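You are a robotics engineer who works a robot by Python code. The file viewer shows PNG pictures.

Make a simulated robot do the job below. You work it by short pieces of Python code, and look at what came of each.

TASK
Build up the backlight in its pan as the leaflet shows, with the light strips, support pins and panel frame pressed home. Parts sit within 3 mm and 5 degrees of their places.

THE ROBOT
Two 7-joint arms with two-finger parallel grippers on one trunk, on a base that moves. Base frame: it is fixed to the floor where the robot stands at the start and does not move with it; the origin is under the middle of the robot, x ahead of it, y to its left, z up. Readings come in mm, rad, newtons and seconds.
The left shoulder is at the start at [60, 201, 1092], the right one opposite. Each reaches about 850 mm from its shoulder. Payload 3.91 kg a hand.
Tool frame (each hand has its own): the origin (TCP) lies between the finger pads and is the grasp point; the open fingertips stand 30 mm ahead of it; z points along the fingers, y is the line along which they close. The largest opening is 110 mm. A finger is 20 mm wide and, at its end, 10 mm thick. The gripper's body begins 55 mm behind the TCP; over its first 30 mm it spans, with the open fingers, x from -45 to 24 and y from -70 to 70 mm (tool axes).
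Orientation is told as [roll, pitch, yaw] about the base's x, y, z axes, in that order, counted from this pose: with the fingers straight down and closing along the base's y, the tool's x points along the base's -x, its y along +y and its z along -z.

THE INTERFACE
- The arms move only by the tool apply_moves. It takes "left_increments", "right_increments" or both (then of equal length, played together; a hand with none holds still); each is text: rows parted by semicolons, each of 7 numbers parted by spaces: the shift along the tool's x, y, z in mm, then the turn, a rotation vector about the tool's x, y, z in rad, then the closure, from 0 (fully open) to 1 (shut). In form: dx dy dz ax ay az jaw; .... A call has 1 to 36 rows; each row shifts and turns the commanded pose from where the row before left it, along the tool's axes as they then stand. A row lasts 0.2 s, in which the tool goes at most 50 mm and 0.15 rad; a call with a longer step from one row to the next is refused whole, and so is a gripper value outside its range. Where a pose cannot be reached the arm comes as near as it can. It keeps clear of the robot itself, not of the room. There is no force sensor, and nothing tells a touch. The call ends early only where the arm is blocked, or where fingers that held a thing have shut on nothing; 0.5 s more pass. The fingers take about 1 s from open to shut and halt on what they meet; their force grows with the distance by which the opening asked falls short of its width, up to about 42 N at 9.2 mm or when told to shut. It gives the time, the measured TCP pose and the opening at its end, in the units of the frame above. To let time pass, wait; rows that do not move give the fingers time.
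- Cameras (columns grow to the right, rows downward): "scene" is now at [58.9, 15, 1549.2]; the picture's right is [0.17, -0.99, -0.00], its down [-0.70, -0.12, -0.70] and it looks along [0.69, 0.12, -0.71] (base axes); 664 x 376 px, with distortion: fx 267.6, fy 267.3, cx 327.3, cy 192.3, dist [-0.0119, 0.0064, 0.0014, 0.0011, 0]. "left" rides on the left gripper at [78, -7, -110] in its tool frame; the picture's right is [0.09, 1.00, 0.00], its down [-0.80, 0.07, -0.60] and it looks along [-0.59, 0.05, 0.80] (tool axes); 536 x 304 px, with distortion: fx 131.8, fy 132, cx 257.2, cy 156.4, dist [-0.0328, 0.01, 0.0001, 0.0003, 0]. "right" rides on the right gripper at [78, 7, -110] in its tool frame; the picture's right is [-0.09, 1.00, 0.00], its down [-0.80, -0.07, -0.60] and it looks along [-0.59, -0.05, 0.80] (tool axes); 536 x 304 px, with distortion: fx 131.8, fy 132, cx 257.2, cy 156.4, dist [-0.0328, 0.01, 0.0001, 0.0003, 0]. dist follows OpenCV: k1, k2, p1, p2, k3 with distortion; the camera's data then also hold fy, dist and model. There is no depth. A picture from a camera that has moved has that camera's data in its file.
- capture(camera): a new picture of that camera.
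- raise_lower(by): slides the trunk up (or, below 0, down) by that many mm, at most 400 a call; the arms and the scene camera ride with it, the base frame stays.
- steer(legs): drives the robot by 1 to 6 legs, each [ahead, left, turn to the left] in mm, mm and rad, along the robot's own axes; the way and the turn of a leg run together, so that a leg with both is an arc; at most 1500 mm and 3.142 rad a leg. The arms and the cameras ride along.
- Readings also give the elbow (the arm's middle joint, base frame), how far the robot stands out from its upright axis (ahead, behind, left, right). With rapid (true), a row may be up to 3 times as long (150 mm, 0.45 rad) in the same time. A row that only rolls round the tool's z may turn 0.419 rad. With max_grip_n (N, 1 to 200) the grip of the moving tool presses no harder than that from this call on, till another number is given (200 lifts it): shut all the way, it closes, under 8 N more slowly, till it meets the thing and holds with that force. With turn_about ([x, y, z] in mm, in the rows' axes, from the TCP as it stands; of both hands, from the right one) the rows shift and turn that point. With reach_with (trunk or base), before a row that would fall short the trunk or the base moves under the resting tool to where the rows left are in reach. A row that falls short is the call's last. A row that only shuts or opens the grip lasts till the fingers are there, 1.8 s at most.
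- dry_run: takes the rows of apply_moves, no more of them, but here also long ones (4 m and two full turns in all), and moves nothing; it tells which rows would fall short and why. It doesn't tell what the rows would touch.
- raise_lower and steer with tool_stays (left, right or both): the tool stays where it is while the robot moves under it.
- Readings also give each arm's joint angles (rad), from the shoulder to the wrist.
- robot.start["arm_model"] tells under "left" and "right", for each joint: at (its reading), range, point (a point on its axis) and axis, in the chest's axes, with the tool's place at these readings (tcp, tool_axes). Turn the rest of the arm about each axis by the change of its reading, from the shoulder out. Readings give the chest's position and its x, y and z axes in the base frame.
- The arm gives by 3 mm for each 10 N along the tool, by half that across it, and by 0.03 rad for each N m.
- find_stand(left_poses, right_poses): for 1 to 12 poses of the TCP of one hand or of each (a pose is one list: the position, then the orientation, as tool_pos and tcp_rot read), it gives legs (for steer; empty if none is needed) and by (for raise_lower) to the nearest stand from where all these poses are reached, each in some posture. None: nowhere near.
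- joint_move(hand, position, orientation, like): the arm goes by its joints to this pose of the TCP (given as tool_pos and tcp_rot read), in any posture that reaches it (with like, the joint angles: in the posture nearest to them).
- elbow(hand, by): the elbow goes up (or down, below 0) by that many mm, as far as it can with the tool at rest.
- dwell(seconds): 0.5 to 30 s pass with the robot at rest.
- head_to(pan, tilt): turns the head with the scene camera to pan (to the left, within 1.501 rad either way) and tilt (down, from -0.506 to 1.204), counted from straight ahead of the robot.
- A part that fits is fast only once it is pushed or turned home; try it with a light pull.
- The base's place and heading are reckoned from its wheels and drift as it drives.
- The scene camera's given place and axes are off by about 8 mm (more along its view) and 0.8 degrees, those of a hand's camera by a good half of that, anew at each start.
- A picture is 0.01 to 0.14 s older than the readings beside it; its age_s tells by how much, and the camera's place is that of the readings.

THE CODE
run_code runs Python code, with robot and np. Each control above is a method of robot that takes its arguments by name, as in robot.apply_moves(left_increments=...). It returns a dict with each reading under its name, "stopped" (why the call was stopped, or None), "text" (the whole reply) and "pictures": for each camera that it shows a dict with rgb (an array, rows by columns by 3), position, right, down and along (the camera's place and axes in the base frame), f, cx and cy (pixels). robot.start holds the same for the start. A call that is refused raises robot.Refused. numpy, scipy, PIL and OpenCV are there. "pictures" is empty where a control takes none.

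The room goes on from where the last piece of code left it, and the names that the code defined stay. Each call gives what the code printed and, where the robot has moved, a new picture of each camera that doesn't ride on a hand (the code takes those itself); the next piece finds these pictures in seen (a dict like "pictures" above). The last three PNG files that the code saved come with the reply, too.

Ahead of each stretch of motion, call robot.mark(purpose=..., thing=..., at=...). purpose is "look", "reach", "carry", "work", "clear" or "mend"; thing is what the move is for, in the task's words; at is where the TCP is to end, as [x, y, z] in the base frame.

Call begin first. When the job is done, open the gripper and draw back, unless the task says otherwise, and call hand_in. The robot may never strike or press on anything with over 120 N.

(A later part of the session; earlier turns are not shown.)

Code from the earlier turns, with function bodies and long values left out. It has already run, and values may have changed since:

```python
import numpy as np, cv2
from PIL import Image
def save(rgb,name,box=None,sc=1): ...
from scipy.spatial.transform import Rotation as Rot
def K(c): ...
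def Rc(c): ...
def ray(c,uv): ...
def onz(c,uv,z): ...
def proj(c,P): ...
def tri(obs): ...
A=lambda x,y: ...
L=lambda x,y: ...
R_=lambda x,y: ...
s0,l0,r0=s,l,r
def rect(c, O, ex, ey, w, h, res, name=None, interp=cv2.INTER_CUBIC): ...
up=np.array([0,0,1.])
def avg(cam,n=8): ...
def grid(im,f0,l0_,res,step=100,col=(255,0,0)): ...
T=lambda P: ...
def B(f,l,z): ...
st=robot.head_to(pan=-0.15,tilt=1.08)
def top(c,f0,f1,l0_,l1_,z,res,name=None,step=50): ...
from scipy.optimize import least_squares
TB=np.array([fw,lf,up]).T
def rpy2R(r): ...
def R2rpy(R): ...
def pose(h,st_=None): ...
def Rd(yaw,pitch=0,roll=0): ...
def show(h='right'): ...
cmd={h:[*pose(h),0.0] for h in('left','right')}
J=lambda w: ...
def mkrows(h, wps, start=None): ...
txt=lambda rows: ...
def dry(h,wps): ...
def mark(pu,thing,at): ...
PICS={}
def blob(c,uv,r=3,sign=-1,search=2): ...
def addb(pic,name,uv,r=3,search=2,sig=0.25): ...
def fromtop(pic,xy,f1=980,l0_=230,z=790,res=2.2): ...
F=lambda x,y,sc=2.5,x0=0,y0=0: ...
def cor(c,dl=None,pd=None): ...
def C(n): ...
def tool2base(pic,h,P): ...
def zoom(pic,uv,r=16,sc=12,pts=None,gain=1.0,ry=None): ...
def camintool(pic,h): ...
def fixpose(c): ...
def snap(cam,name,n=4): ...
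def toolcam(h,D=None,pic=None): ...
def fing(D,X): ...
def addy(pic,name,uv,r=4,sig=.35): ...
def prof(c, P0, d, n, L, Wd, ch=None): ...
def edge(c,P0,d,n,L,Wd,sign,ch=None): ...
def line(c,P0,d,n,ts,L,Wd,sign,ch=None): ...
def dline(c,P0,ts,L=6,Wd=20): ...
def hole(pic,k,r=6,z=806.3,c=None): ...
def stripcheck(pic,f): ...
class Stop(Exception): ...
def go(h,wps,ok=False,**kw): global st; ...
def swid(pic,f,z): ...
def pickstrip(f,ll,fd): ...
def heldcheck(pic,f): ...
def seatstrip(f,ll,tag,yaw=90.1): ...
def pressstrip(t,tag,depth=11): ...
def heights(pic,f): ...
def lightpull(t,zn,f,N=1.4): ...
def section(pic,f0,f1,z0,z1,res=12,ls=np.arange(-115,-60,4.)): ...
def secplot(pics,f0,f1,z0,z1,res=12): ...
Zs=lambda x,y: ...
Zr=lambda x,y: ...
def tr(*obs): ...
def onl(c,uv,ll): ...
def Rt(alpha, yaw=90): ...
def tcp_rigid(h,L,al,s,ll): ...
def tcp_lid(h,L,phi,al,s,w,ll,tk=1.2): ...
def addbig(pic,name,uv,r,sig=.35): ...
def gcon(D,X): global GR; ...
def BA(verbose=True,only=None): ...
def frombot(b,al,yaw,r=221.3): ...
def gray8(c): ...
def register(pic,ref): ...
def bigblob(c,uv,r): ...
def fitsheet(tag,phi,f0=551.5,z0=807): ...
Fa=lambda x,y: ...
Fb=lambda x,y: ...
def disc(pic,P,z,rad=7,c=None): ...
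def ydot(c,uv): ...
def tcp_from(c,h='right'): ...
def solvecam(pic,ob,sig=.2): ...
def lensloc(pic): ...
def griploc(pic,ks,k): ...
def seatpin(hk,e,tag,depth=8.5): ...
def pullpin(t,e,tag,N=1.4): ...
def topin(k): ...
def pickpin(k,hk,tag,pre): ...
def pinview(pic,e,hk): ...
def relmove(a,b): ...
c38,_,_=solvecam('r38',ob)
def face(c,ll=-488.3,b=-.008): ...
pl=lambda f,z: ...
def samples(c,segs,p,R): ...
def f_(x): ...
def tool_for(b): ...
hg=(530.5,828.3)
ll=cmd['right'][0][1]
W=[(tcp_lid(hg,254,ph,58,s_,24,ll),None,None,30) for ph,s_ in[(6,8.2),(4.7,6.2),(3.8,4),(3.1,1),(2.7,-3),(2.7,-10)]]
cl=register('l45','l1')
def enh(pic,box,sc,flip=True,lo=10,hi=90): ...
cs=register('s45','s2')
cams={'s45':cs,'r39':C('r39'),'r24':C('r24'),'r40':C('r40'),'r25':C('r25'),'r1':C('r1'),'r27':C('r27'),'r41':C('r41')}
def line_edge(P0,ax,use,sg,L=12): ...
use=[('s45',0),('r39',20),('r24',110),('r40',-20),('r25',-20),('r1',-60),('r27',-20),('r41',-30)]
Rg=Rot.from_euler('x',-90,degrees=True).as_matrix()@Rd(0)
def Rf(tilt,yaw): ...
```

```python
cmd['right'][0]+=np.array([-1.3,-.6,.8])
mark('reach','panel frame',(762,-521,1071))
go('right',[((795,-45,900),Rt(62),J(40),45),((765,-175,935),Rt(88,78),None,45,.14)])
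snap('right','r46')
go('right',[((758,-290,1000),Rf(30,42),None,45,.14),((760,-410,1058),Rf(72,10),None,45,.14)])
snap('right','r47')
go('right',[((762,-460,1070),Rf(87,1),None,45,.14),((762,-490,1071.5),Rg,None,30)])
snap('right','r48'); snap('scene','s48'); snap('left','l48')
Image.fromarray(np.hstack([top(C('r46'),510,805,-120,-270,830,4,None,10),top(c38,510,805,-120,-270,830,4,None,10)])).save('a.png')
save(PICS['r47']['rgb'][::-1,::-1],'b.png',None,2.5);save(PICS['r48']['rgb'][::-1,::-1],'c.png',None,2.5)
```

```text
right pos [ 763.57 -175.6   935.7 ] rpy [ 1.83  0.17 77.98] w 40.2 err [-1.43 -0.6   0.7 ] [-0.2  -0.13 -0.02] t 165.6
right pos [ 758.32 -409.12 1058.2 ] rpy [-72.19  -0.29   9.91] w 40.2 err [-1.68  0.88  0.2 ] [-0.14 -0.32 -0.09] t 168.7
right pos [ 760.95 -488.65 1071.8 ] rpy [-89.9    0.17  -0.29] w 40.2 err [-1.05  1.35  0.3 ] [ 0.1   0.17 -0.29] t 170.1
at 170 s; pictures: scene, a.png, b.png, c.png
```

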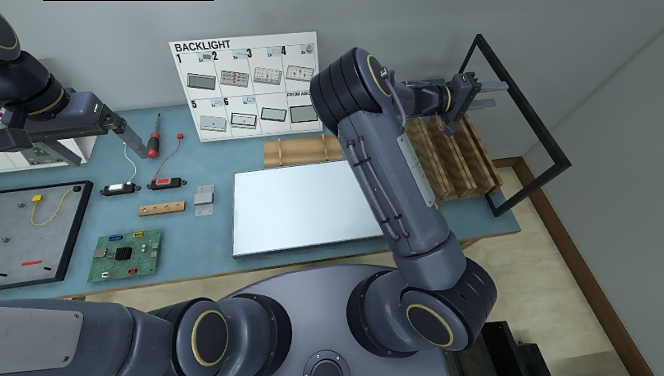

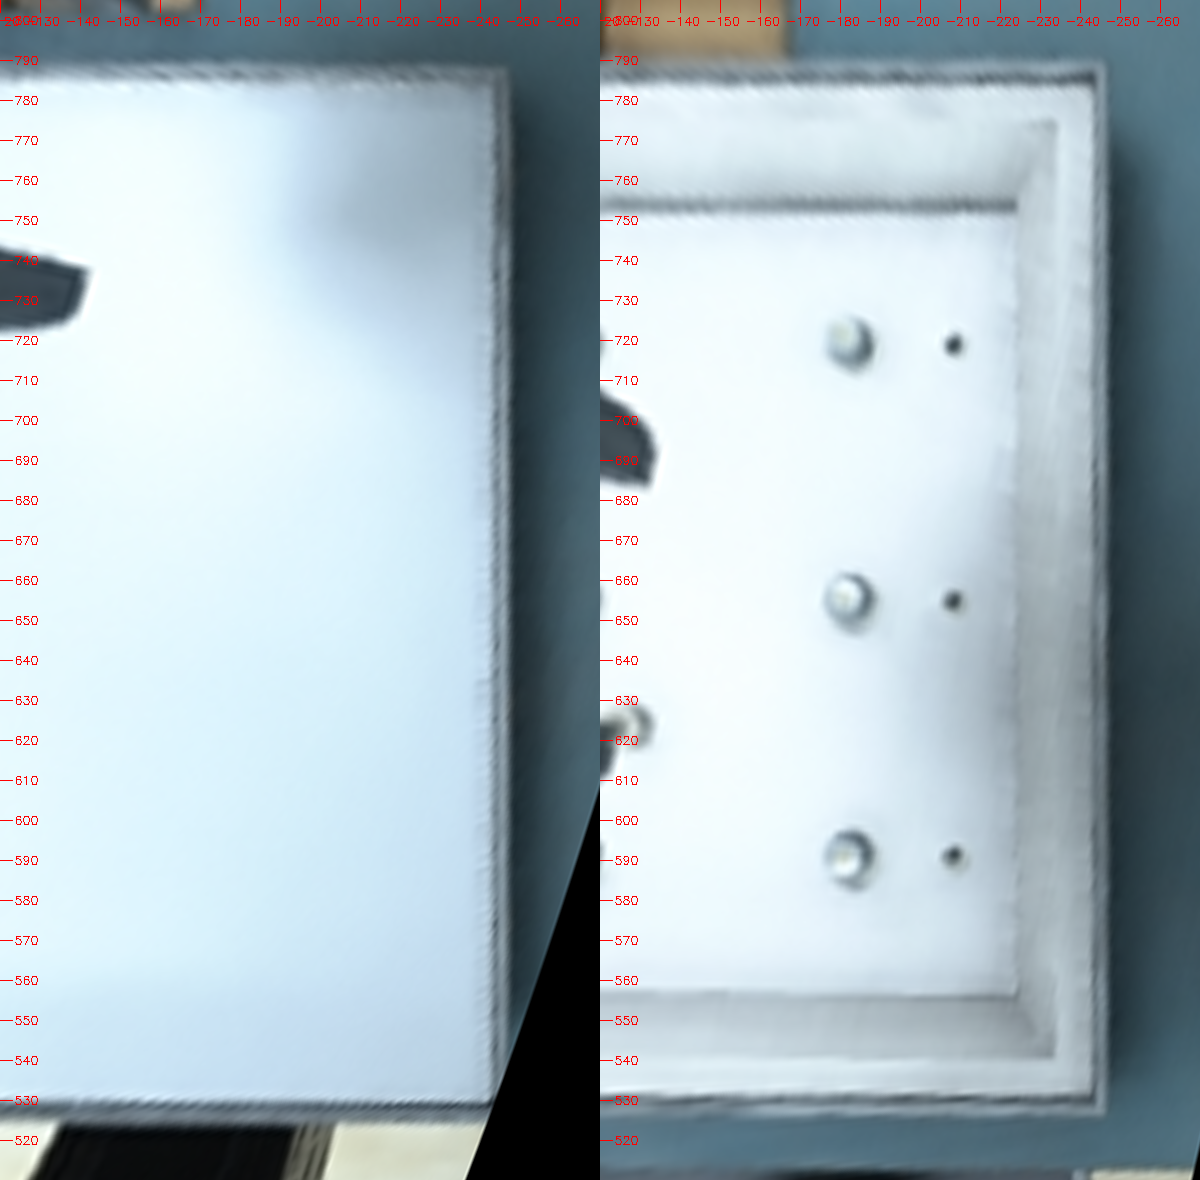

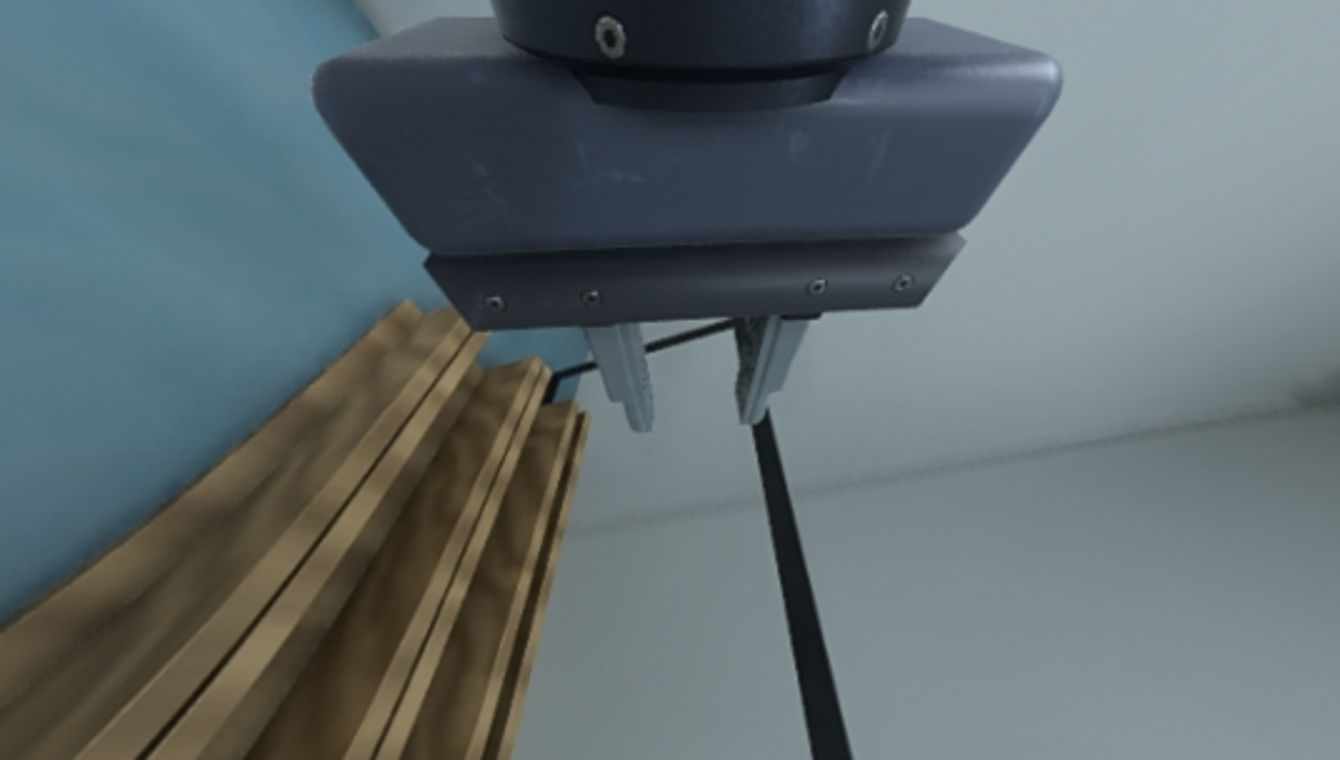

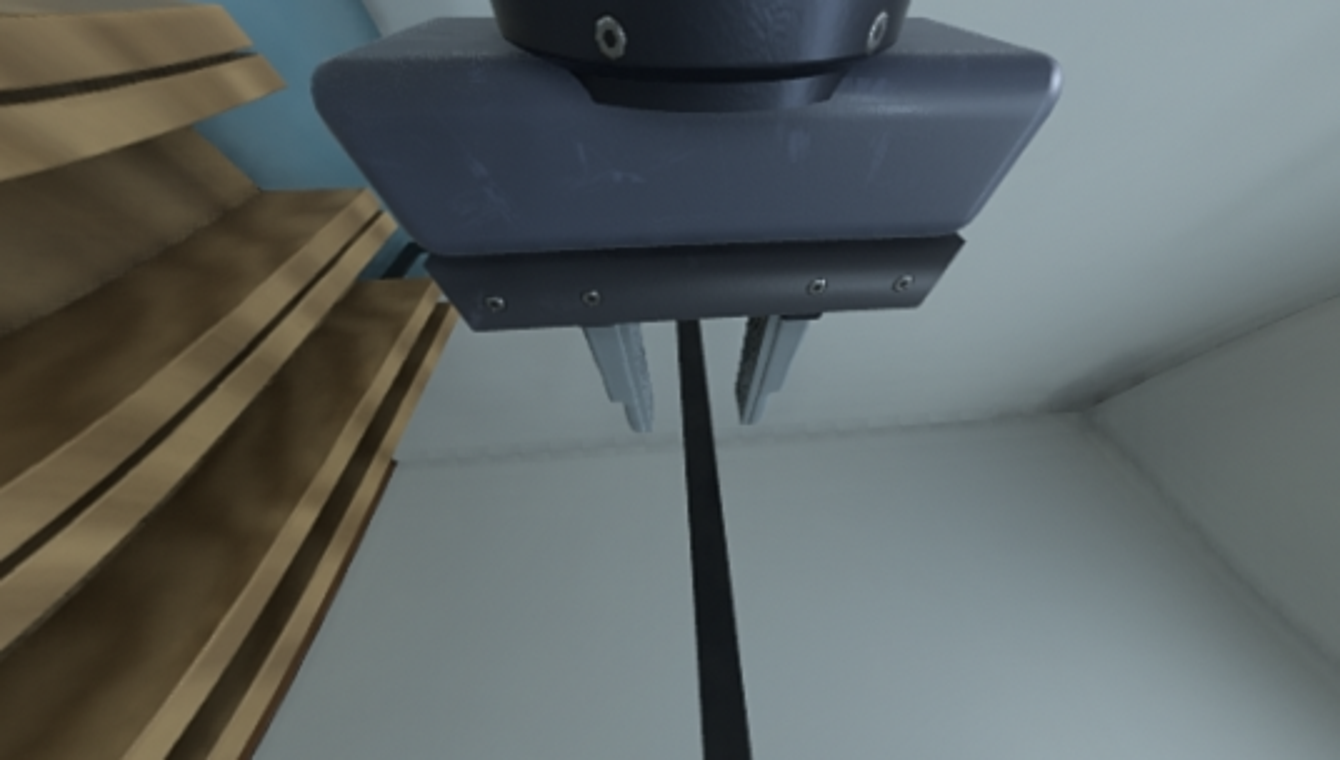

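```python
cams['r47']=C('r47'); cams['r48']=C('r48')
for nm in('r47','r48'):
    ts=np.array([-100,-70,-40,0,40,70]) if nm=='r48' else np.array([-100,-70,-40,0])
    k0,e0=line(cams[nm],(762,-549.5,1062.5),up,(1,0,0),ts,12,16,-1); k1,e1=line(cams[nm],(762,-549.5,1081),up,(1,0,0),ts,12,16,1)
    print(nm,'low %.2f high %.2f'%(1062.5+k0[1],1081+k1[1]),'slopes deg',np.degrees([k0[0],k1[0]]),'width at -70: %.2f'%(18.5+np.polyval(k1-k0,-70)),e0,e1)
for nm in('r40','r41','r25','r1','r39','s45'):
    c=cams[nm]; cp=TB.T@c['position']; ts=np.array([-80,-50,-20,10])
    k,e_=line(c,(762,-549.5,1062.6),(0,1,0),(1,0,0),ts,12,16,1); print(nm,'inner edge lf %.2f yaw %.2f tan %.2f'%(-549.5+np.polyval(k,-30),np.degrees(k[0]),(cp[1]+549.5)/(cp[2]-1062.6)))
    k,e_=line(c,(762,-563,1081),(0,1,0),(1,0,0),ts,12,16,-1); print('      back top edge lf %.2f yaw %.2f'%(-563+np.polyval(k,-30),np.degrees(k[0])))
```

```text
r47 low 1064.32 high 1081.09 slopes deg [0.37 0.14] width at -70: 17.05 0.11017556944363882 0.04461271949728612
r48 low 1064.98 high 1081.72 slopes deg [0.22 0.16] width at -70: 16.83 0.15119902879078184 0.1114384400156121
r40 inner edge lf -550.20 yaw -0.44 tan 0.41
      back top edge lf -562.23 yaw -0.41
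r41 inner edge lf -551.00 yaw -0.22 tan 0.55
      back top edge lf -562.94 yaw -0.17
r25 inner edge lf -552.19 yaw -0.24 tan 1.10
      back top edge lf -563.86 yaw -0.12
r1 inner edge lf -551.15 yaw -3.31 tan 0.61
      back top edge lf -561.49 yaw -1.20
r39 inner edge lf nan yaw nan tan 1.07
      back top edge lf nan yaw nan
s45 inner edge lf -550.77 yaw -0.16 tan 1.13
      back top edge lf -562.46 yaw -0.22
at 170 s; pictures: none, as the robot has not moved
```

```python
cmd['right'][0]+=np.array([-1.3,.9,.3])
g=np.array([762,-524.6,1073.3])
mark('reach','panel frame',g)
go('right',[(g+[0,10,0],None,J(30),20),(g,None,None,10),(g,None,1.0,10)],max_grip_n=200)
snap('right','r49'); snap('scene','s49')
assert 13<st['right_width']<18
mark('carry','panel frame',(784,-27.4,862))
go('right',[(g+[0,0,10],None,None,10),(g+[0,0,82],None,None,25)])
snap('right','r50'); snap('scene','s50'); snap('left','l50')
save(PICS['r50']['rgb'][::-1,::-1],'a.png',None,2.5);save(PICS['s50']['rgb'],'b.png',(370,0,640,260),4)
for k in('r49','r50'):
    tc=toolcam('right',pic=k); ts=np.array([30,50,70,90,105])
    k0,e0=line(tc,(0,-8.5,26),(0,1,0),(1,0,0),ts,10,14,-1); k1,e1=line(tc,(0,8.5,26),(0,1,0),(1,0,0),ts,10,14,1); print(k,k0,k1,17+np.polyval(k1-k0,70))
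```

```text
right pos [ 760.91 -525.5  1074.3 ] rpy [-90.07   0.11  -0.29] w 16.4 err [-1.09 -0.9   1.  ] [-0.07  0.11 -0.29] t 171.8
right pos [ 761.63 -524.54 1154.8 ] rpy [-89.9    0.11  -0.23] w 16.4 err [-0.37  0.06 -0.5 ] [ 0.1   0.11 -0.23] t 173.1
r49 [nan nan] [nan nan] nan
r50 [nan nan] [nan nan] nan
at 173 s; pictures: scene, a.png, b.png
```

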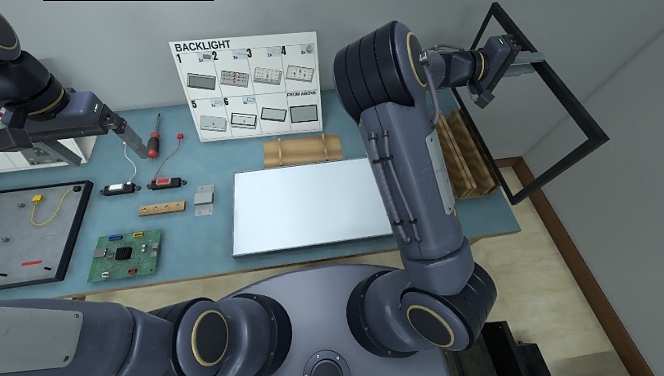

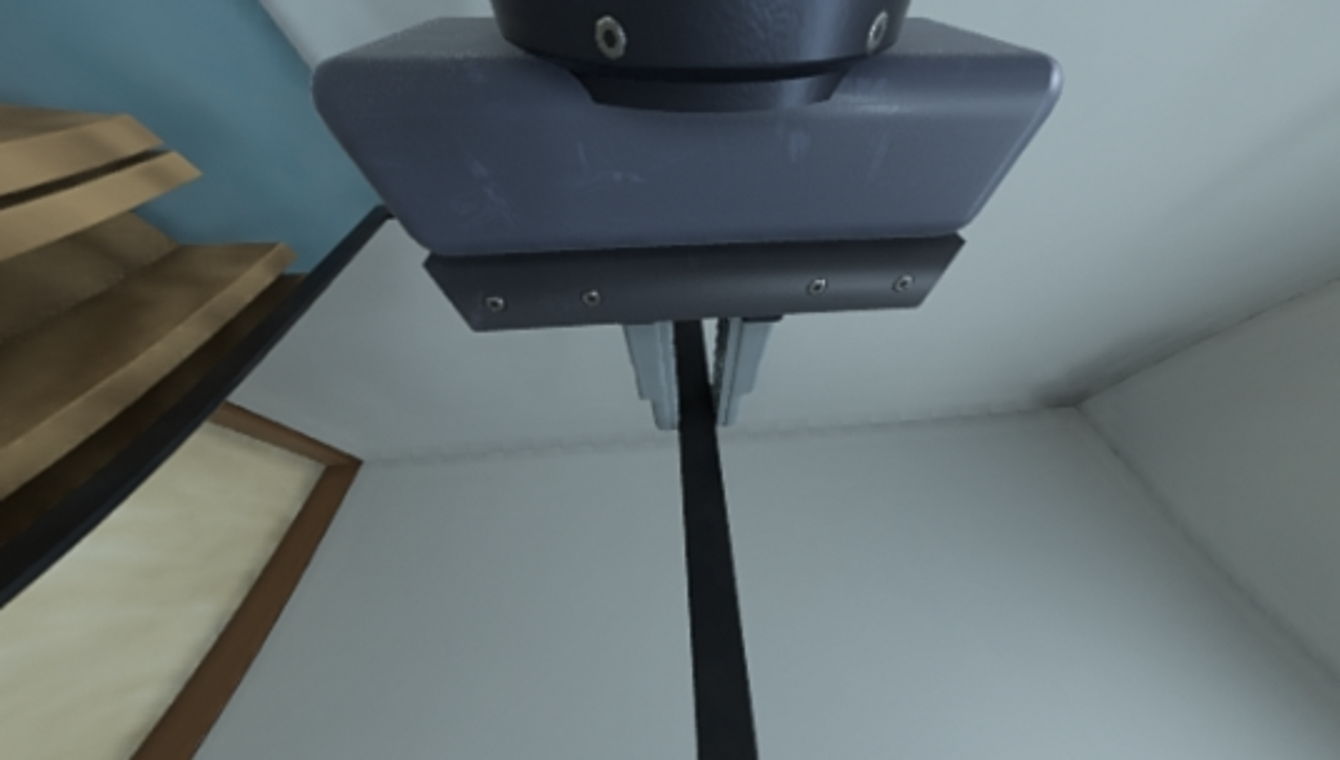

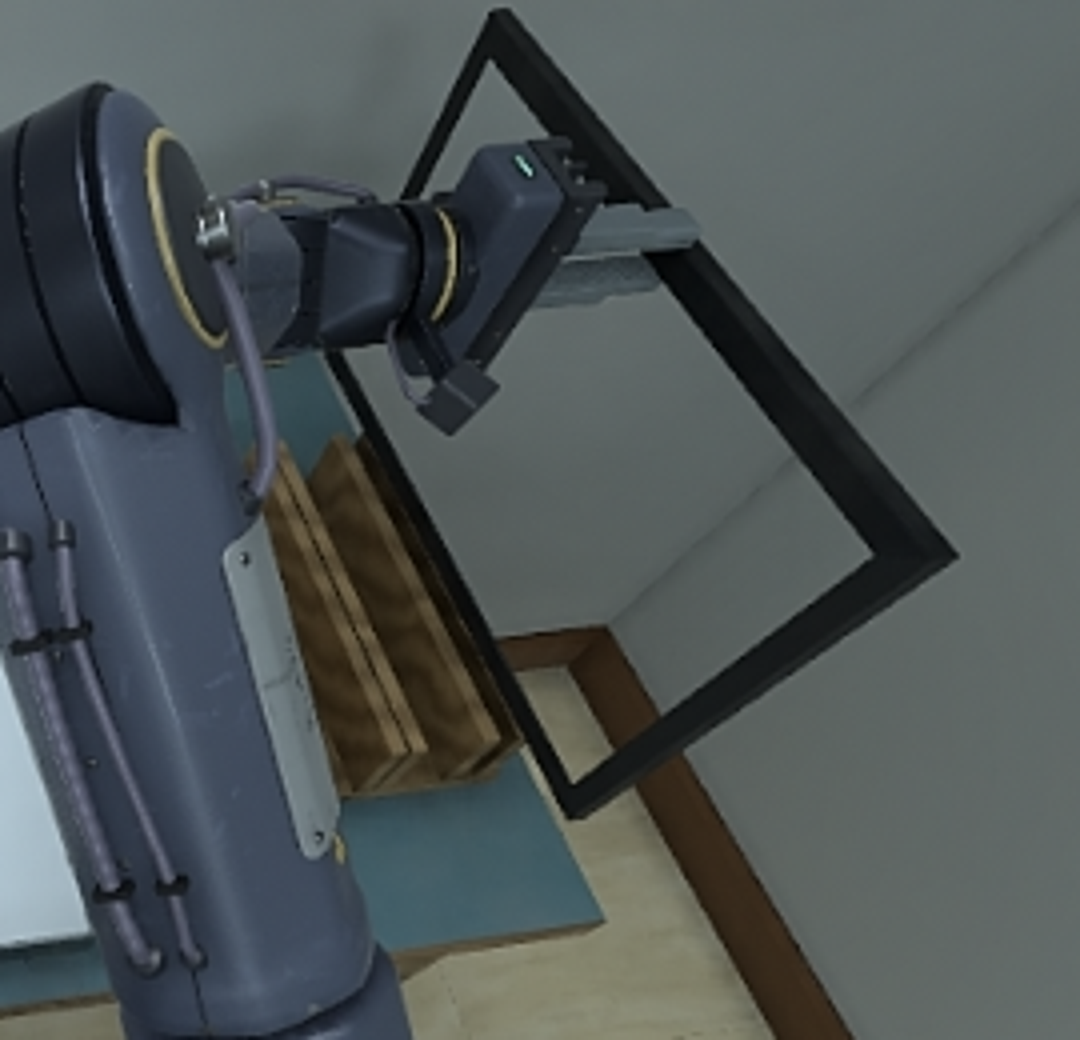

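```python
FC=np.array([[x,y,z] for x in(-222,222) for y in(-8.5,261.5) for z in(38.5,)])
W=[((762,-495,1163),Rf(86,1),None,35,.11),((762,-400,1145),Rf(66,16),None,45,.13),((766,-280,1090),Rf(44,42),None,45,.13),((774,-150,1010),Rf(22,68),None,45,.13),((782,-50,930),Rf(4,87),None,45,.13),((784.3,-27.4,898),Rf(-1,90),None,30,.08)]
for w in W:
    Q=np.array(w[0])+FC@w[1].T; print(Q.round().tolist())
dry('right',W)
go('right',W)
snap('right','r51'); snap('scene','s51'); snap('left','l51')
save(PICS['r51']['rgb'][::-1,::-1],'a.png',None,2.5);save(PICS['s51']['rgb'],'b.png',(190,90,450,280),5);save(PICS['l51']['rgb'][::-1,::-1],'c.png',(300,100,536,304),5)
```

```text
[[985.0, -530.0, 1169.0], [984.0, -511.0, 899.0], [541.0, -538.0, 1169.0], [540.0, -519.0, 899.0]]
[[986.0, -376.0, 1137.0], [956.0, -270.0, 890.0], [559.0, -498.0, 1137.0], [529.0, -393.0, 890.0]]
[[953.0, -156.0, 1068.0], [823.0, -12.0, 881.0], [623.0, -453.0, 1068.0], [493.0, -309.0, 881.0]]
[[878.0, 47.0, 977.0], [646.0, 141.0, 876.0], [712.0, -364.0, 977.0], [479.0, -270.0, 876.0]]
[[805.0, 171.0, 892.0], [536.0, 185.0, 873.0], [782.0, -272.0, 892.0], [513.0, -258.0, 873.0]]
[[792.0, 195.0, 859.0], [522.0, 195.0, 864.0], [792.0, -249.0, 859.0], [522.0, -249.0, 864.0]]
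21 every row is in reach
right pos [784.21 -28.35 897.1 ] rpy [ 0.69 -0.11 90.01] w 16.4 err [-0.09 -0.95 -0.9 ] [ 0.11 -0.31  0.01] t 177.9
at 178 s; pictures: scene, a.png, b.png, c.png
```

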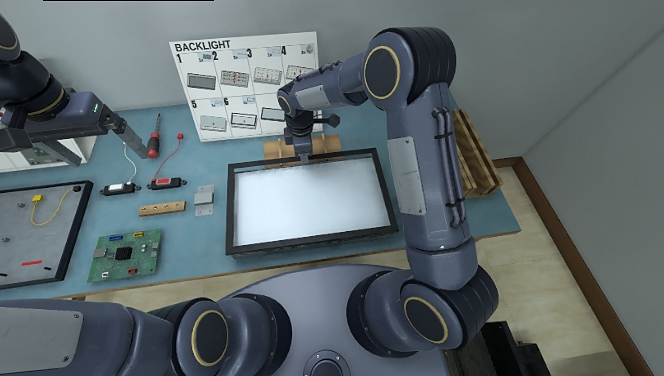

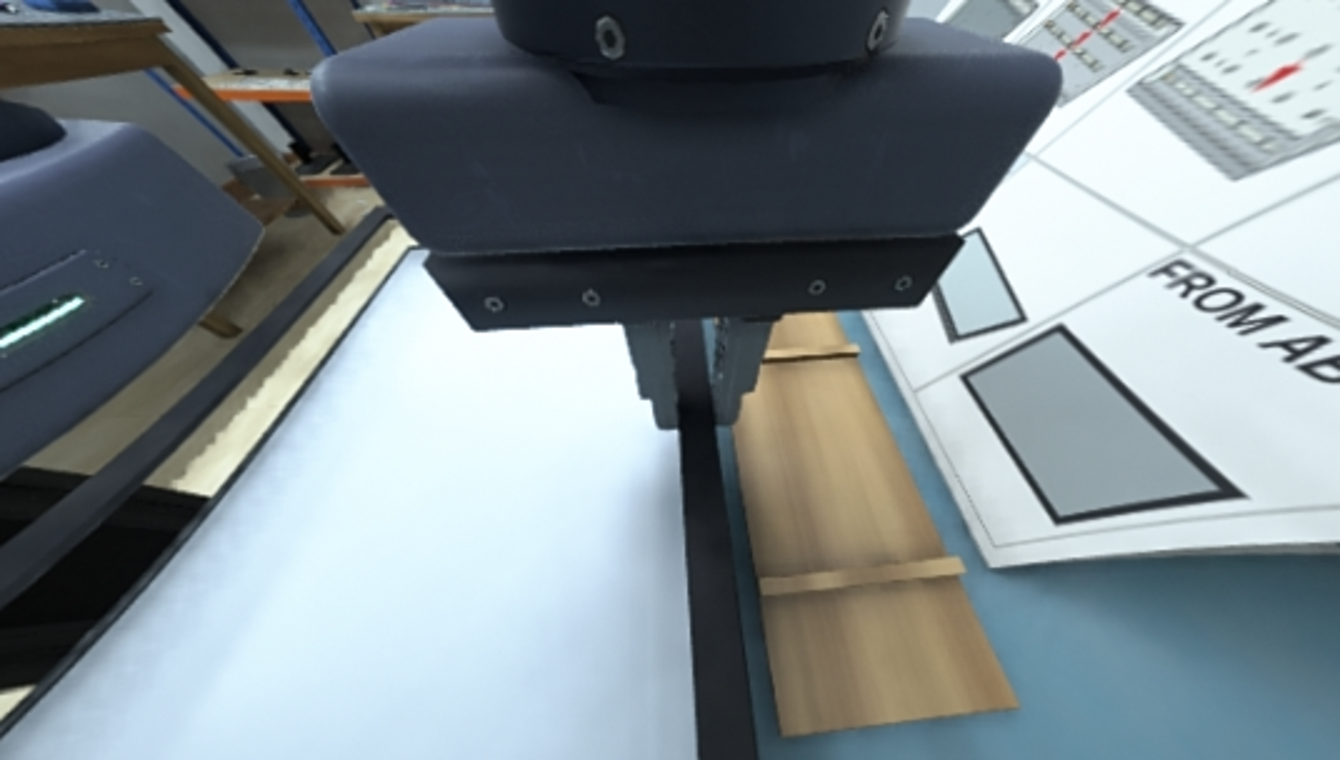

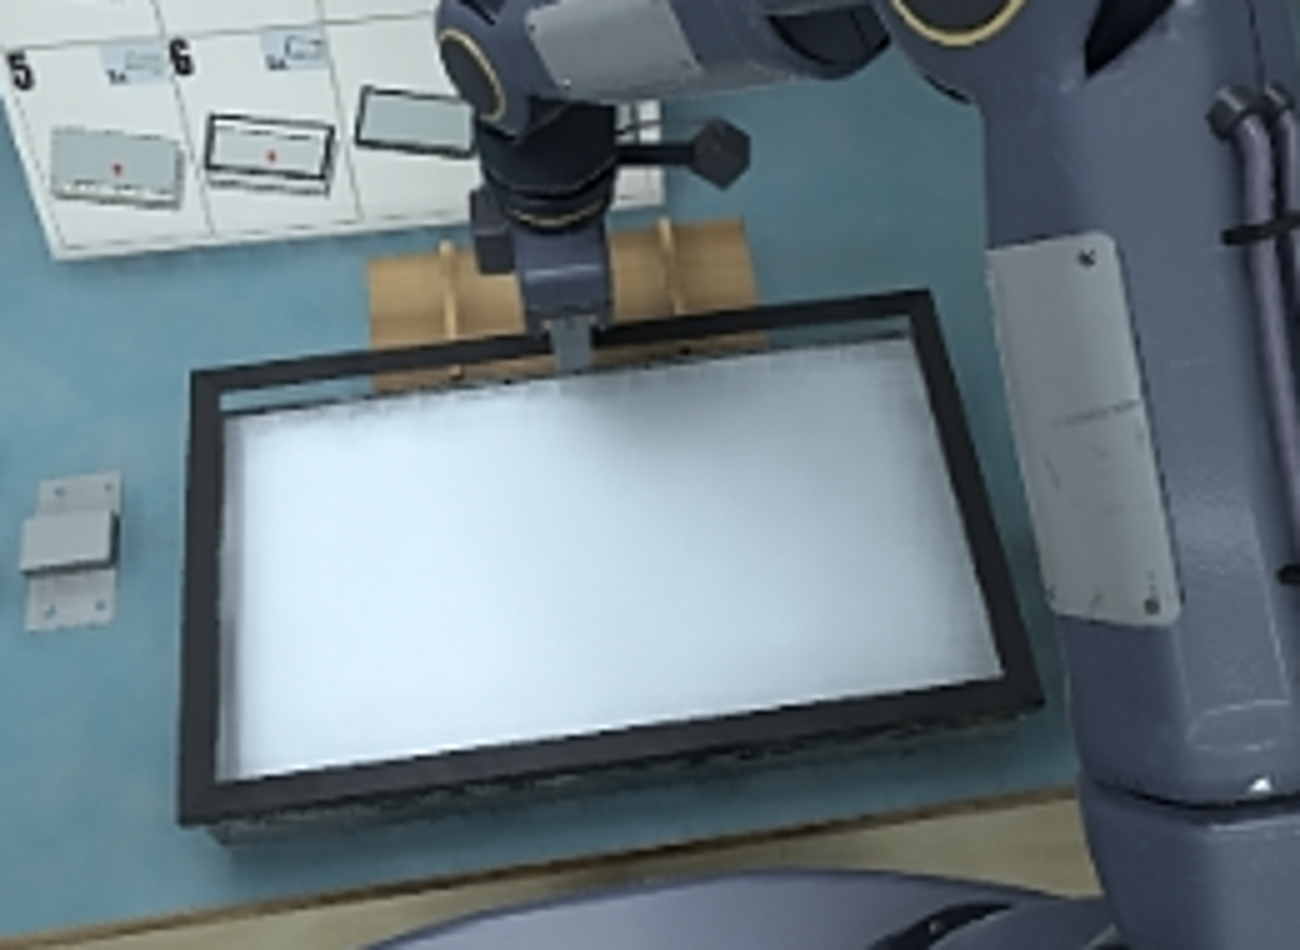

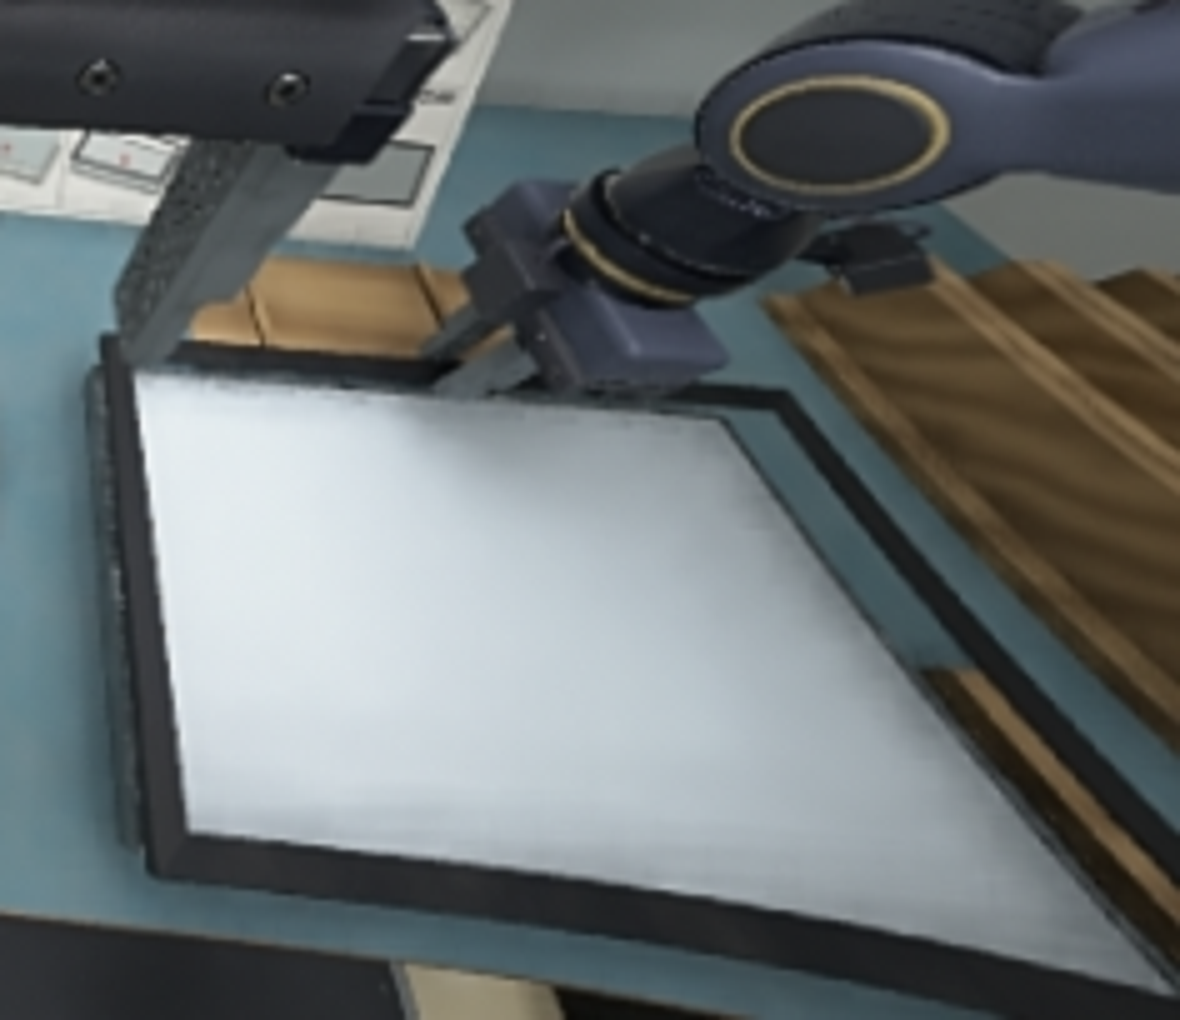

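```python
def fitframe(tag,p0,R_0=np.eye(3),iters=2,L_=10,skip=(),fix=None):
    cs=register('s'+tag,'s2'); cl=register('l'+tag,'l1'); p0=np.array(p0,float)
    long_=[-190,-160,-130,-100,-70,70,100,130,160,190]; sh=[-100,-70,-40,-10,20,50,80,100]
    # cam index, axis (0 fw,1 lf), side, outer?, z, samples
    SP=[(0,0,1,1,0,[-190,-165,-140,-90,-50,50,100,150,175,195]),(0,0,1,0,-2,[-190,-165,-140,-90,-50,50,100,150,175,190]),(0,0,-1,0,0,long_),(0,1,1,1,0,sh),(0,1,-1,1,0,sh),(0,1,-1,0,-2,sh[:-2]),(0,1,1,0,-2,sh[:-2]),
        (1,0,-1,1,0,[-60,-20,20,60,100,140,180]),(1,0,-1,0,-2,[-100,-60,-20,20,60,100,140,180]),(1,1,1,0,0,sh[:-1]),(1,1,-1,1,0,[-10,20,50,80,100]),(1,0,1,1,0,[-200,-180,50,80,130])]
    SP=[s_ for i,s_ in enumerate(SP) if i not in skip]
    for it in range(iters):
        ob=[]
        for si,(ci,ax,sd,out,z,ts) in enumerate(SP):
            c=(cs,cl)[ci]; d=np.eye(3)[ax]*sd; n=np.eye(3)[1-ax]; dd=d if out else -d
            for t_ in ts:
                q=d*((135,222)[ax]-(0 if out else 17))+n*t_+[0,0,z]; Q=p0+R_0@q
                o=edge(c,Q,R_0@dd,R_0@n,L_*(1.8 if it==0 and iters>1 else 1)*(1.6 if ci==1 and ax==1 and sd<0 else 1),22,1)
                if not np.isfinite(o): continue
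                a=proj(c,TB@(Q+R_0@dd*o))[0]; b=proj(c,TB@(Q+R_0@dd*o+R_0@n))[0]; tn=(b-a)/np.linalg.norm(b-a); nn=np.array([-tn[1],tn[0]])
                if (proj(c,TB@(Q+R_0@dd*(o+1)))[0]-a)@nn<0: nn=-nn
                ob.append((ci,c,q,d,ax,a,nn,si))
        def f(x):
            R2=Rot.from_rotvec(x[3:6]/1000).as_matrix()@R_0
            return np.r_[[((proj(c,TB@(p0+x[:3]+R2@(q+d*x[6+ax])))[0]-a)@nn-x[8+ci])/.1 for ci,c,q,d,ax,a,nn,si in ob],(x-np.r_[np.zeros(6),fix if fix is not None else np.zeros(4)])/np.r_[10,10,10,50,50,50,np.array([1.5,1.5,.3,.3])*(1 if fix is None else .1)]]
        r=least_squares(f,np.zeros(10),loss='soft_l1'); p0=p0+r.x[:3]; R_0=Rot.from_rotvec(r.x[3:6]/1000).as_matrix()@R_0
    sd_=np.sqrt(np.diag(np.linalg.inv(r.jac.T@r.jac)))
    print('frame centre',p0,'rot deg',np.degrees(Rot.from_matrix(R_0).as_rotvec()),'size,bias',r.x[6:],'\n sd',sd_,'\n res',np.array([np.mean([e for e,o in zip(r.fun,ob) if o[7]==si])*.1 for si in range(len(SP))]))
    return p0,R_0,r.x[6:],cs,cl
pF,RF,szb,cs,cl=fitframe('51',(657.7,-28,871),iters=3,skip=(6,))
top(cs,505,810,215,-270,pF[2],2.8,'b.png',20)
top(C('r51'),490,830,220,-190,pF[2],3,'a.png',20);
```

```text
s51 reg 112 [-1.26 -0.54  1.01 -0.51  0.56 -0.58] med 0.03564778873159469
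l51 reg 58 [ 0.84 -0.38 -0.17 -0.06 -0.53 -0.23] med 0.04665957670363242
frame centre [657.16 -26.84 868.09] rot deg [ 0.38 -0.64 -0.03] size,bias [ 0.1   0.94 -0.08 -0.03] 
 sd [0.13 0.1  0.18 0.72 1.68 0.42 0.14 0.1  0.03 0.03] 
 res [ 0.04  0.14  0.01  0.01 -0.09 -0.15 -0.06 -0.04  0.01  0.01  0.29]
at 178 s; pictures: b.png, a.png
```

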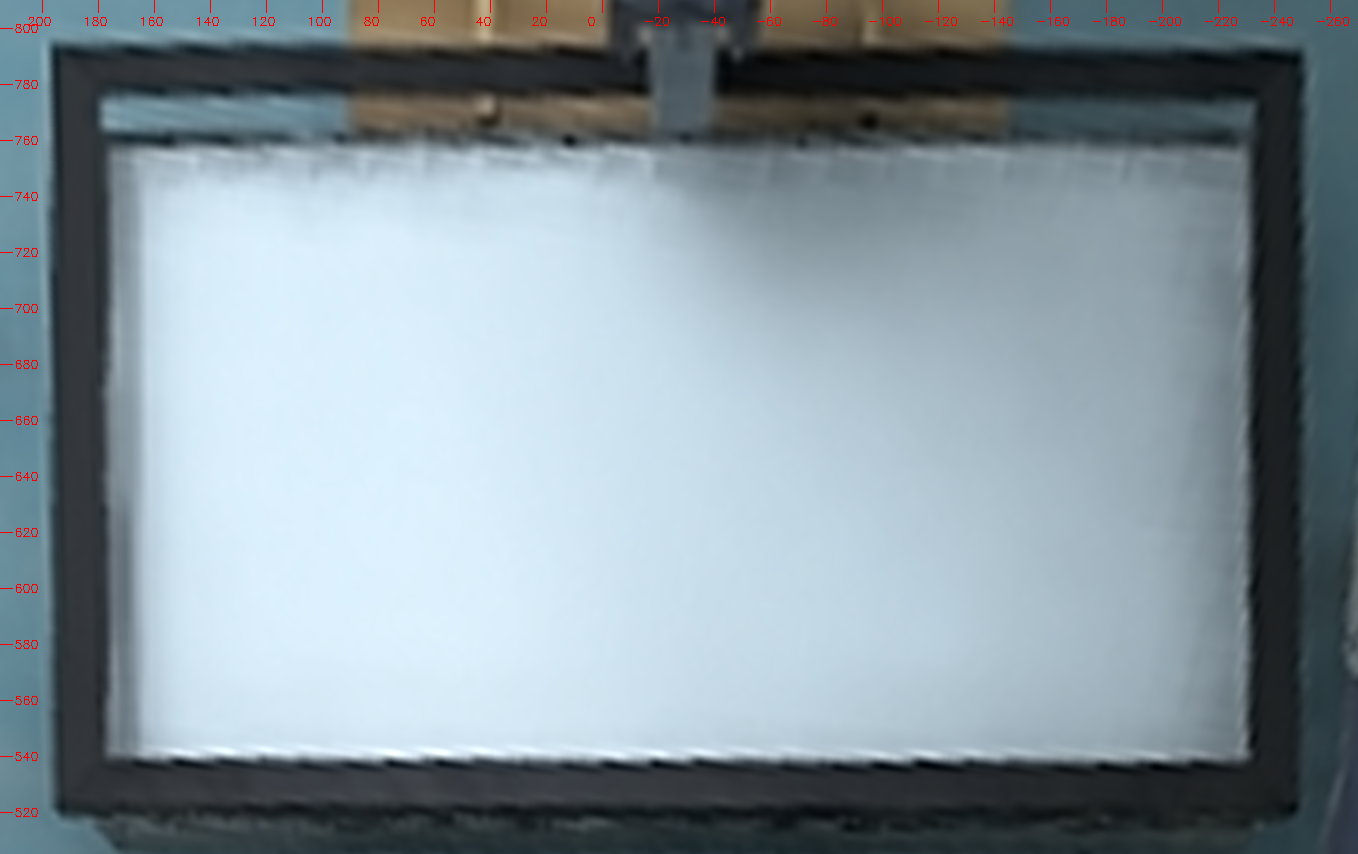

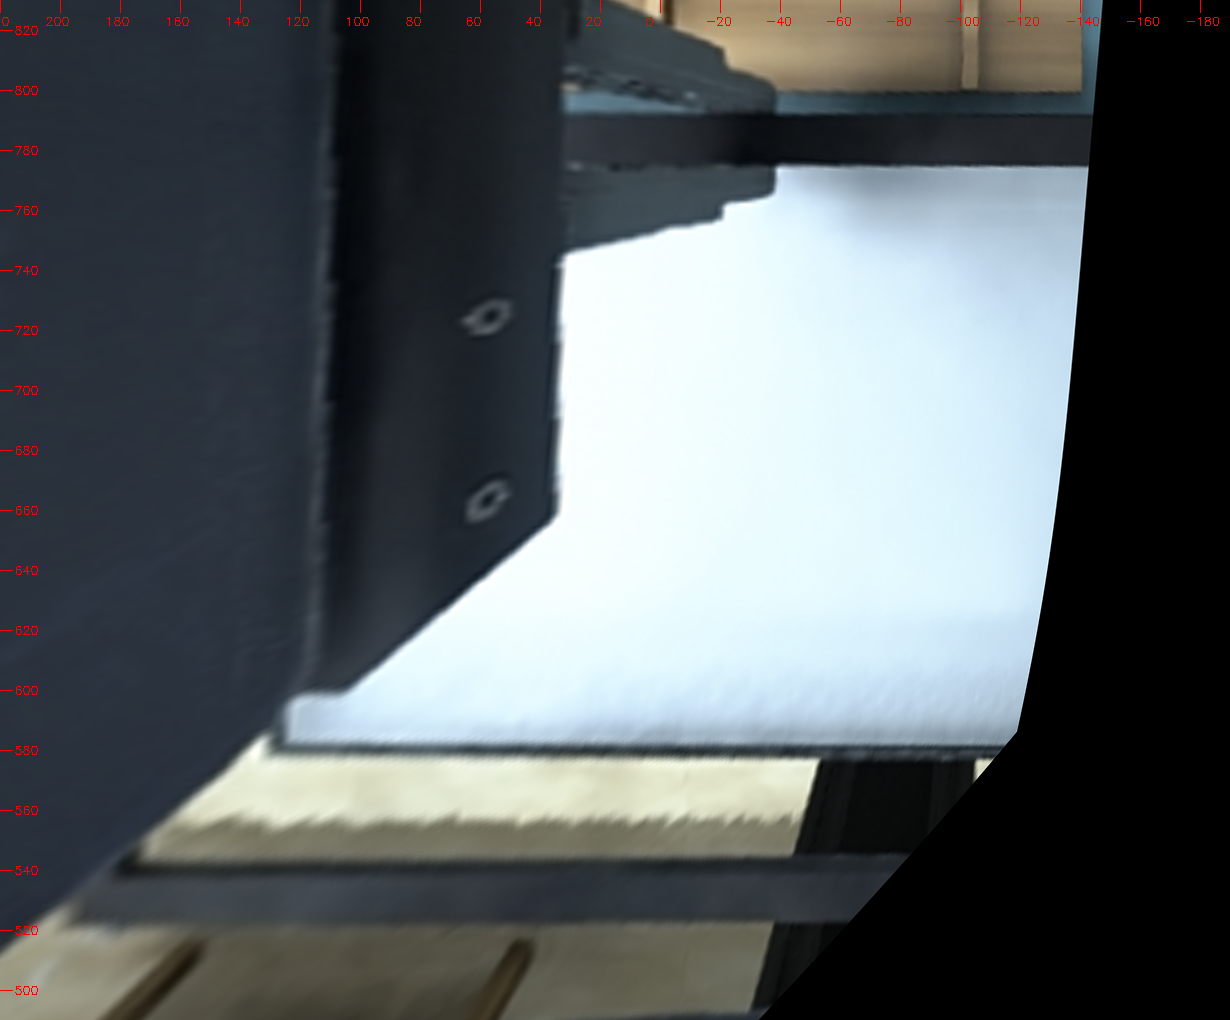

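```python
def frame_to(pF,RF,tgt,Rtg=np.eye(3)):
    dR=Rtg@RF.T; return np.array(tgt,float)+dR@(cmd['right'][0]-pF),dR@cmd['right'][1]
p_,R_1=frame_to(pF,RF,(657.8,-27.4,848))
go('right',[(p_,R_1,None,8)])
snap('right','r52'); snap('scene','s52'); snap('left','l52')
pF,RF,szb2,cs,cl=fitframe('52',(657.8,-27.4,848),iters=2,skip=(6,1))
top(cs,505,810,215,-270,pF[2],2.8,'b.png',20)
top(C('r52'),490,830,220,-190,pF[2],3,'a.png',20);
# pan outline by the same cameras, before the frame
c0=register('s40','s2'); c1=register('l48','l1')
for nm,c,P,d,n,ts,sg in[('diff near',register('s48','s2'),(530,-27.4,830),(1,0,0),(0,1,0),np.arange(-150,200,40),1),('diff far',register('s48','s2'),(784,-27.4,830),(1,0,0),(0,1,0),np.arange(-100,200,40),-1),('ledge left',c0,(658,188,829),(0,1,0),(1,0,0),np.arange(-100,110,30),-1),('ledge right',c0,(658,-243,829),(0,1,0),(1,0,0),np.arange(-100,110,30),1)]:
    k,e_=line(c,P,d,n,ts,10,30,sg); print(nm,np.array(P)+np.array(d)*k[1],np.degrees(k[0]),e_)
```

```text
right pos [785.37 -28.02 875.3 ] rpy [ 1.38  0.29 90.07] w 16.4 err [ 0.1  -0.32 -1.2 ] [ 0.09 -0.26  0.04] t 178.9
s52 reg 112 [-1.64 -0.82  1.03 -0.65  0.8  -0.8 ] med 0.03783870329641559
l52 reg 59 [ 0.92 -0.24  0.14  0.13 -0.46 -0.31] med 0.04413050364308191
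frame centre [658.18 -27.   847.87] rot deg [-0.08  0.3  -0.03] size,bias [ 0.37  1.16 -0.09 -0.03] 
 sd [0.13 0.1  0.22 0.81 1.73 0.47 0.13 0.1  0.03 0.03] 
 res [-0.05 -0.02  0.04  0.04  0.04 -0.08 -0.04  0.03  0.01  0.14]
s40 reg 112 [ 0.01 -0.51 -0.   -0.28  0.19  0.19] med 0.02533423888183961
l48 reg 59 [ 0.39 -0.33 -0.32 -0.65 -0.36 -0.27] med 0.036417918898067114
s48 reg 112 [-0.73 -0.42  1.1  -0.42  0.29 -0.16] med 0.034194626561387054
s48 reg 112 [-0.73 -0.42  1.1  -0.42  0.29 -0.16] med 0.034194626561387054
diff near [527.58 -27.4  830.  ] -0.0025823810156259293 0.305886497249368
diff far [783.59 -27.4  830.  ] 0.013904279607678332 0.8308133893492213
ledge left [658.   187.62 829.  ] -0.11797258070519412 0.667224473924647
ledge right [ 658.  -243.7  829. ] -0.0965320198690321 0.2343889412754846
at 179 s; pictures: scene, b.png, a.png
```

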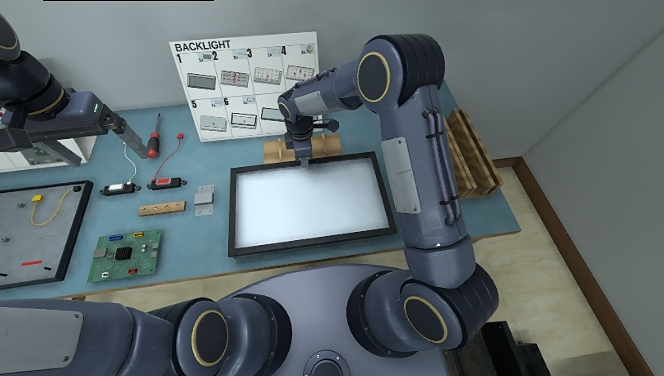

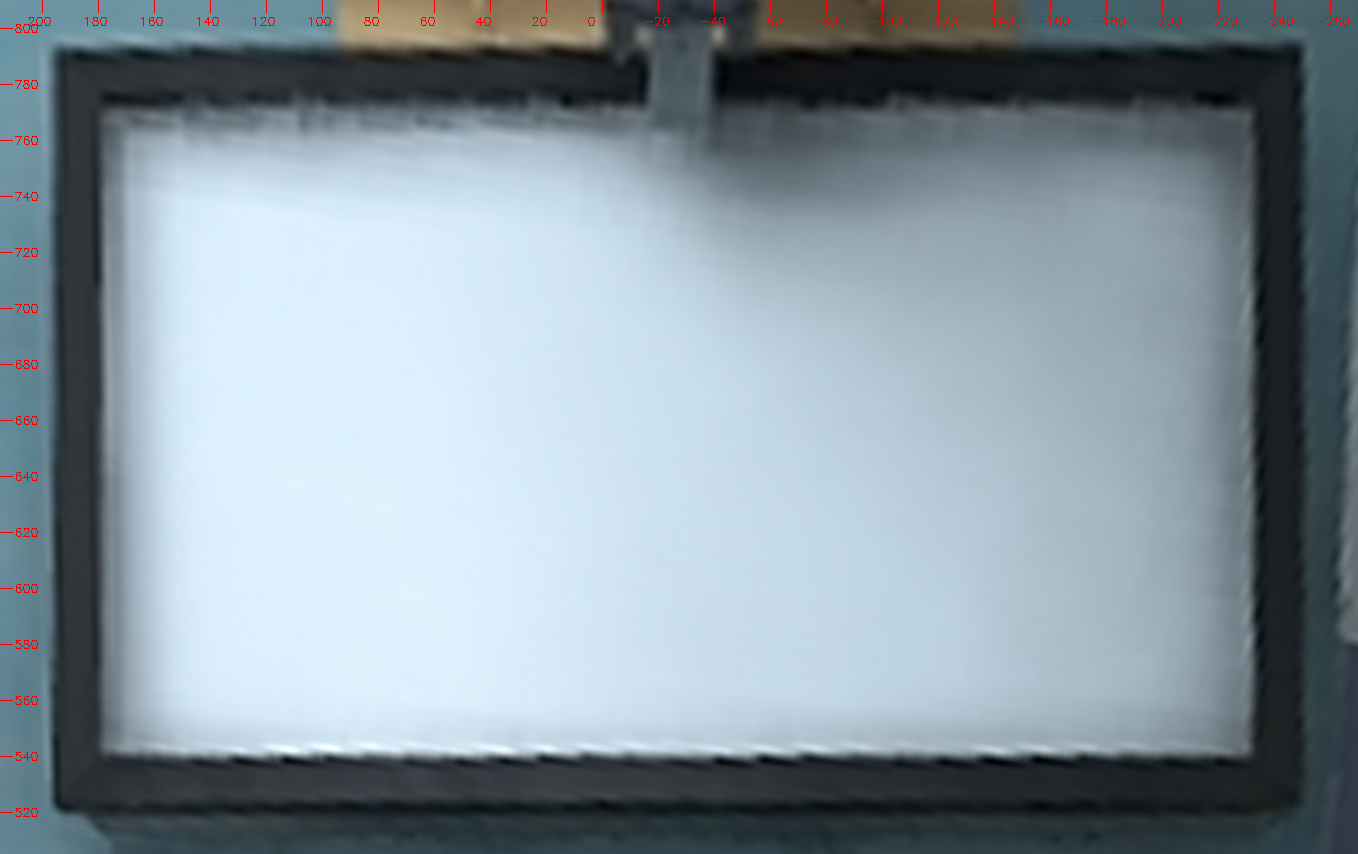

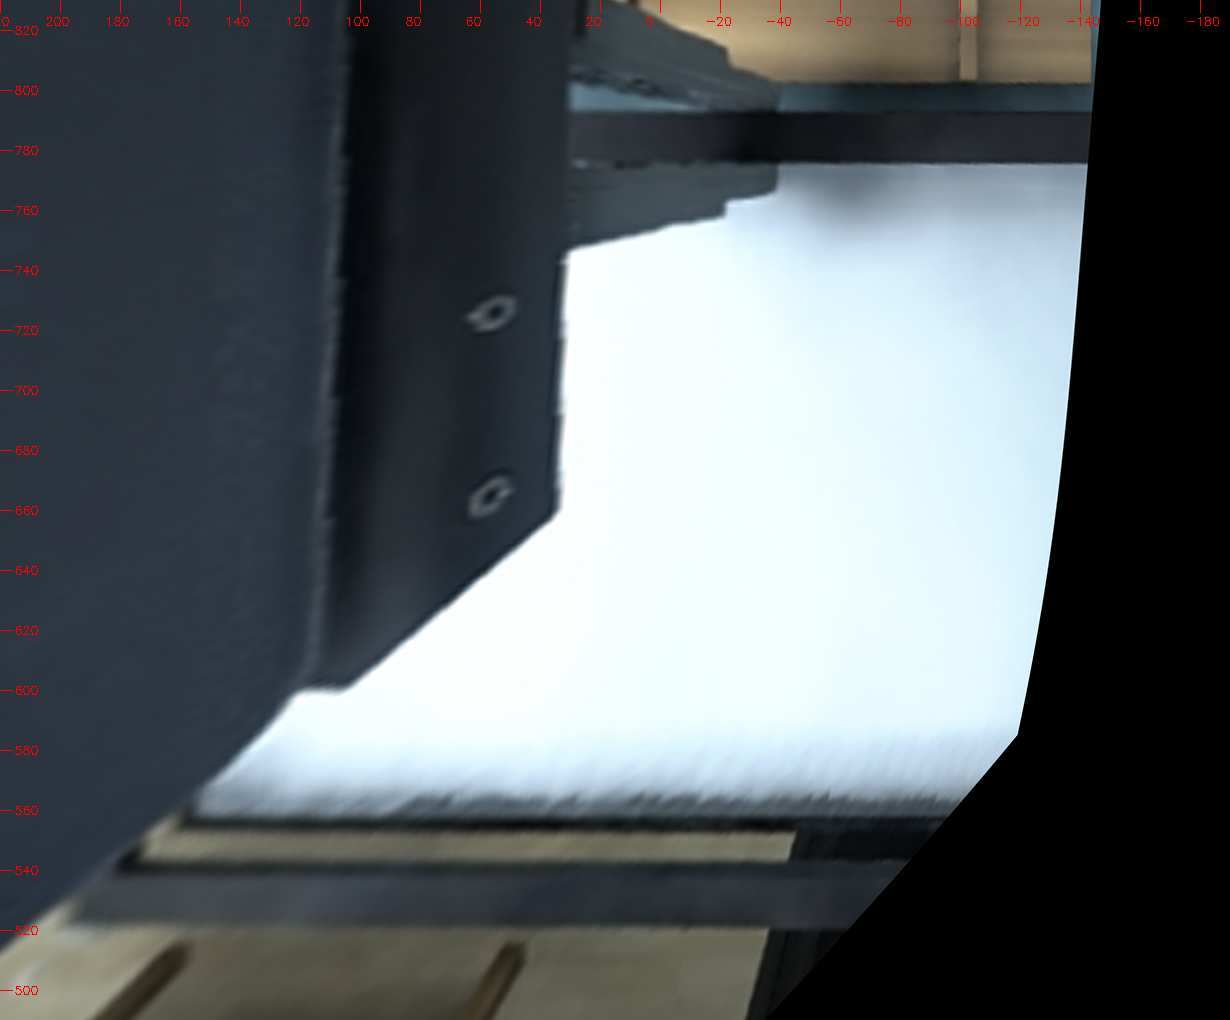

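```python
p_,R_1=frame_to(pF,RF,(657.7,-27.6,845)); 
mark('carry','panel frame',p_-[0,0,10])
go('right',[(p_,R_1,None,4),(p_-[0,0,6],None,None,2)])
snap('right','r53'); snap('scene','s53'); snap('left','l53')
szb=(szb+szb2)/2
pF,RF,_,cs,cl=fitframe('53',(657.8,-27.4,840),iters=2,skip=(6,1),fix=szb)
top(cs,505,810,215,-270,pF[2],2.8,'b.png',20)
top(C('r53'),490,830,220,-190,pF[2],3,'a.png',20);
```

```text
right pos [786.43 -29.51 867.8 ] rpy [ 1.38  0.29 90.07] w 16.4 err [ 1.8  -1.25 -0.5 ] [0.02 0.04 0.01] t 180.1
s53 reg 112 [-1.63 -0.66  1.05 -0.55  0.76 -0.74] med 0.037566102162116984
l53 reg 59 [ 0.85 -0.13  0.21  0.47 -0.38 -0.27] med 0.04838560046005114
frame centre [657.56 -27.8  840.45] rot deg [-0.02  0.24 -0.02] size,bias [ 0.22  1.15 -0.08 -0.03] 
 sd [0.1  0.09 0.17 0.74 1.55 0.44 0.1  0.08 0.02 0.02] 
 res [-0.02 -0.03  0.01  0.03  0.05 -0.06 -0.02  0.02  0.02  0.06]
at 180 s; pictures: scene, b.png, a.png
```

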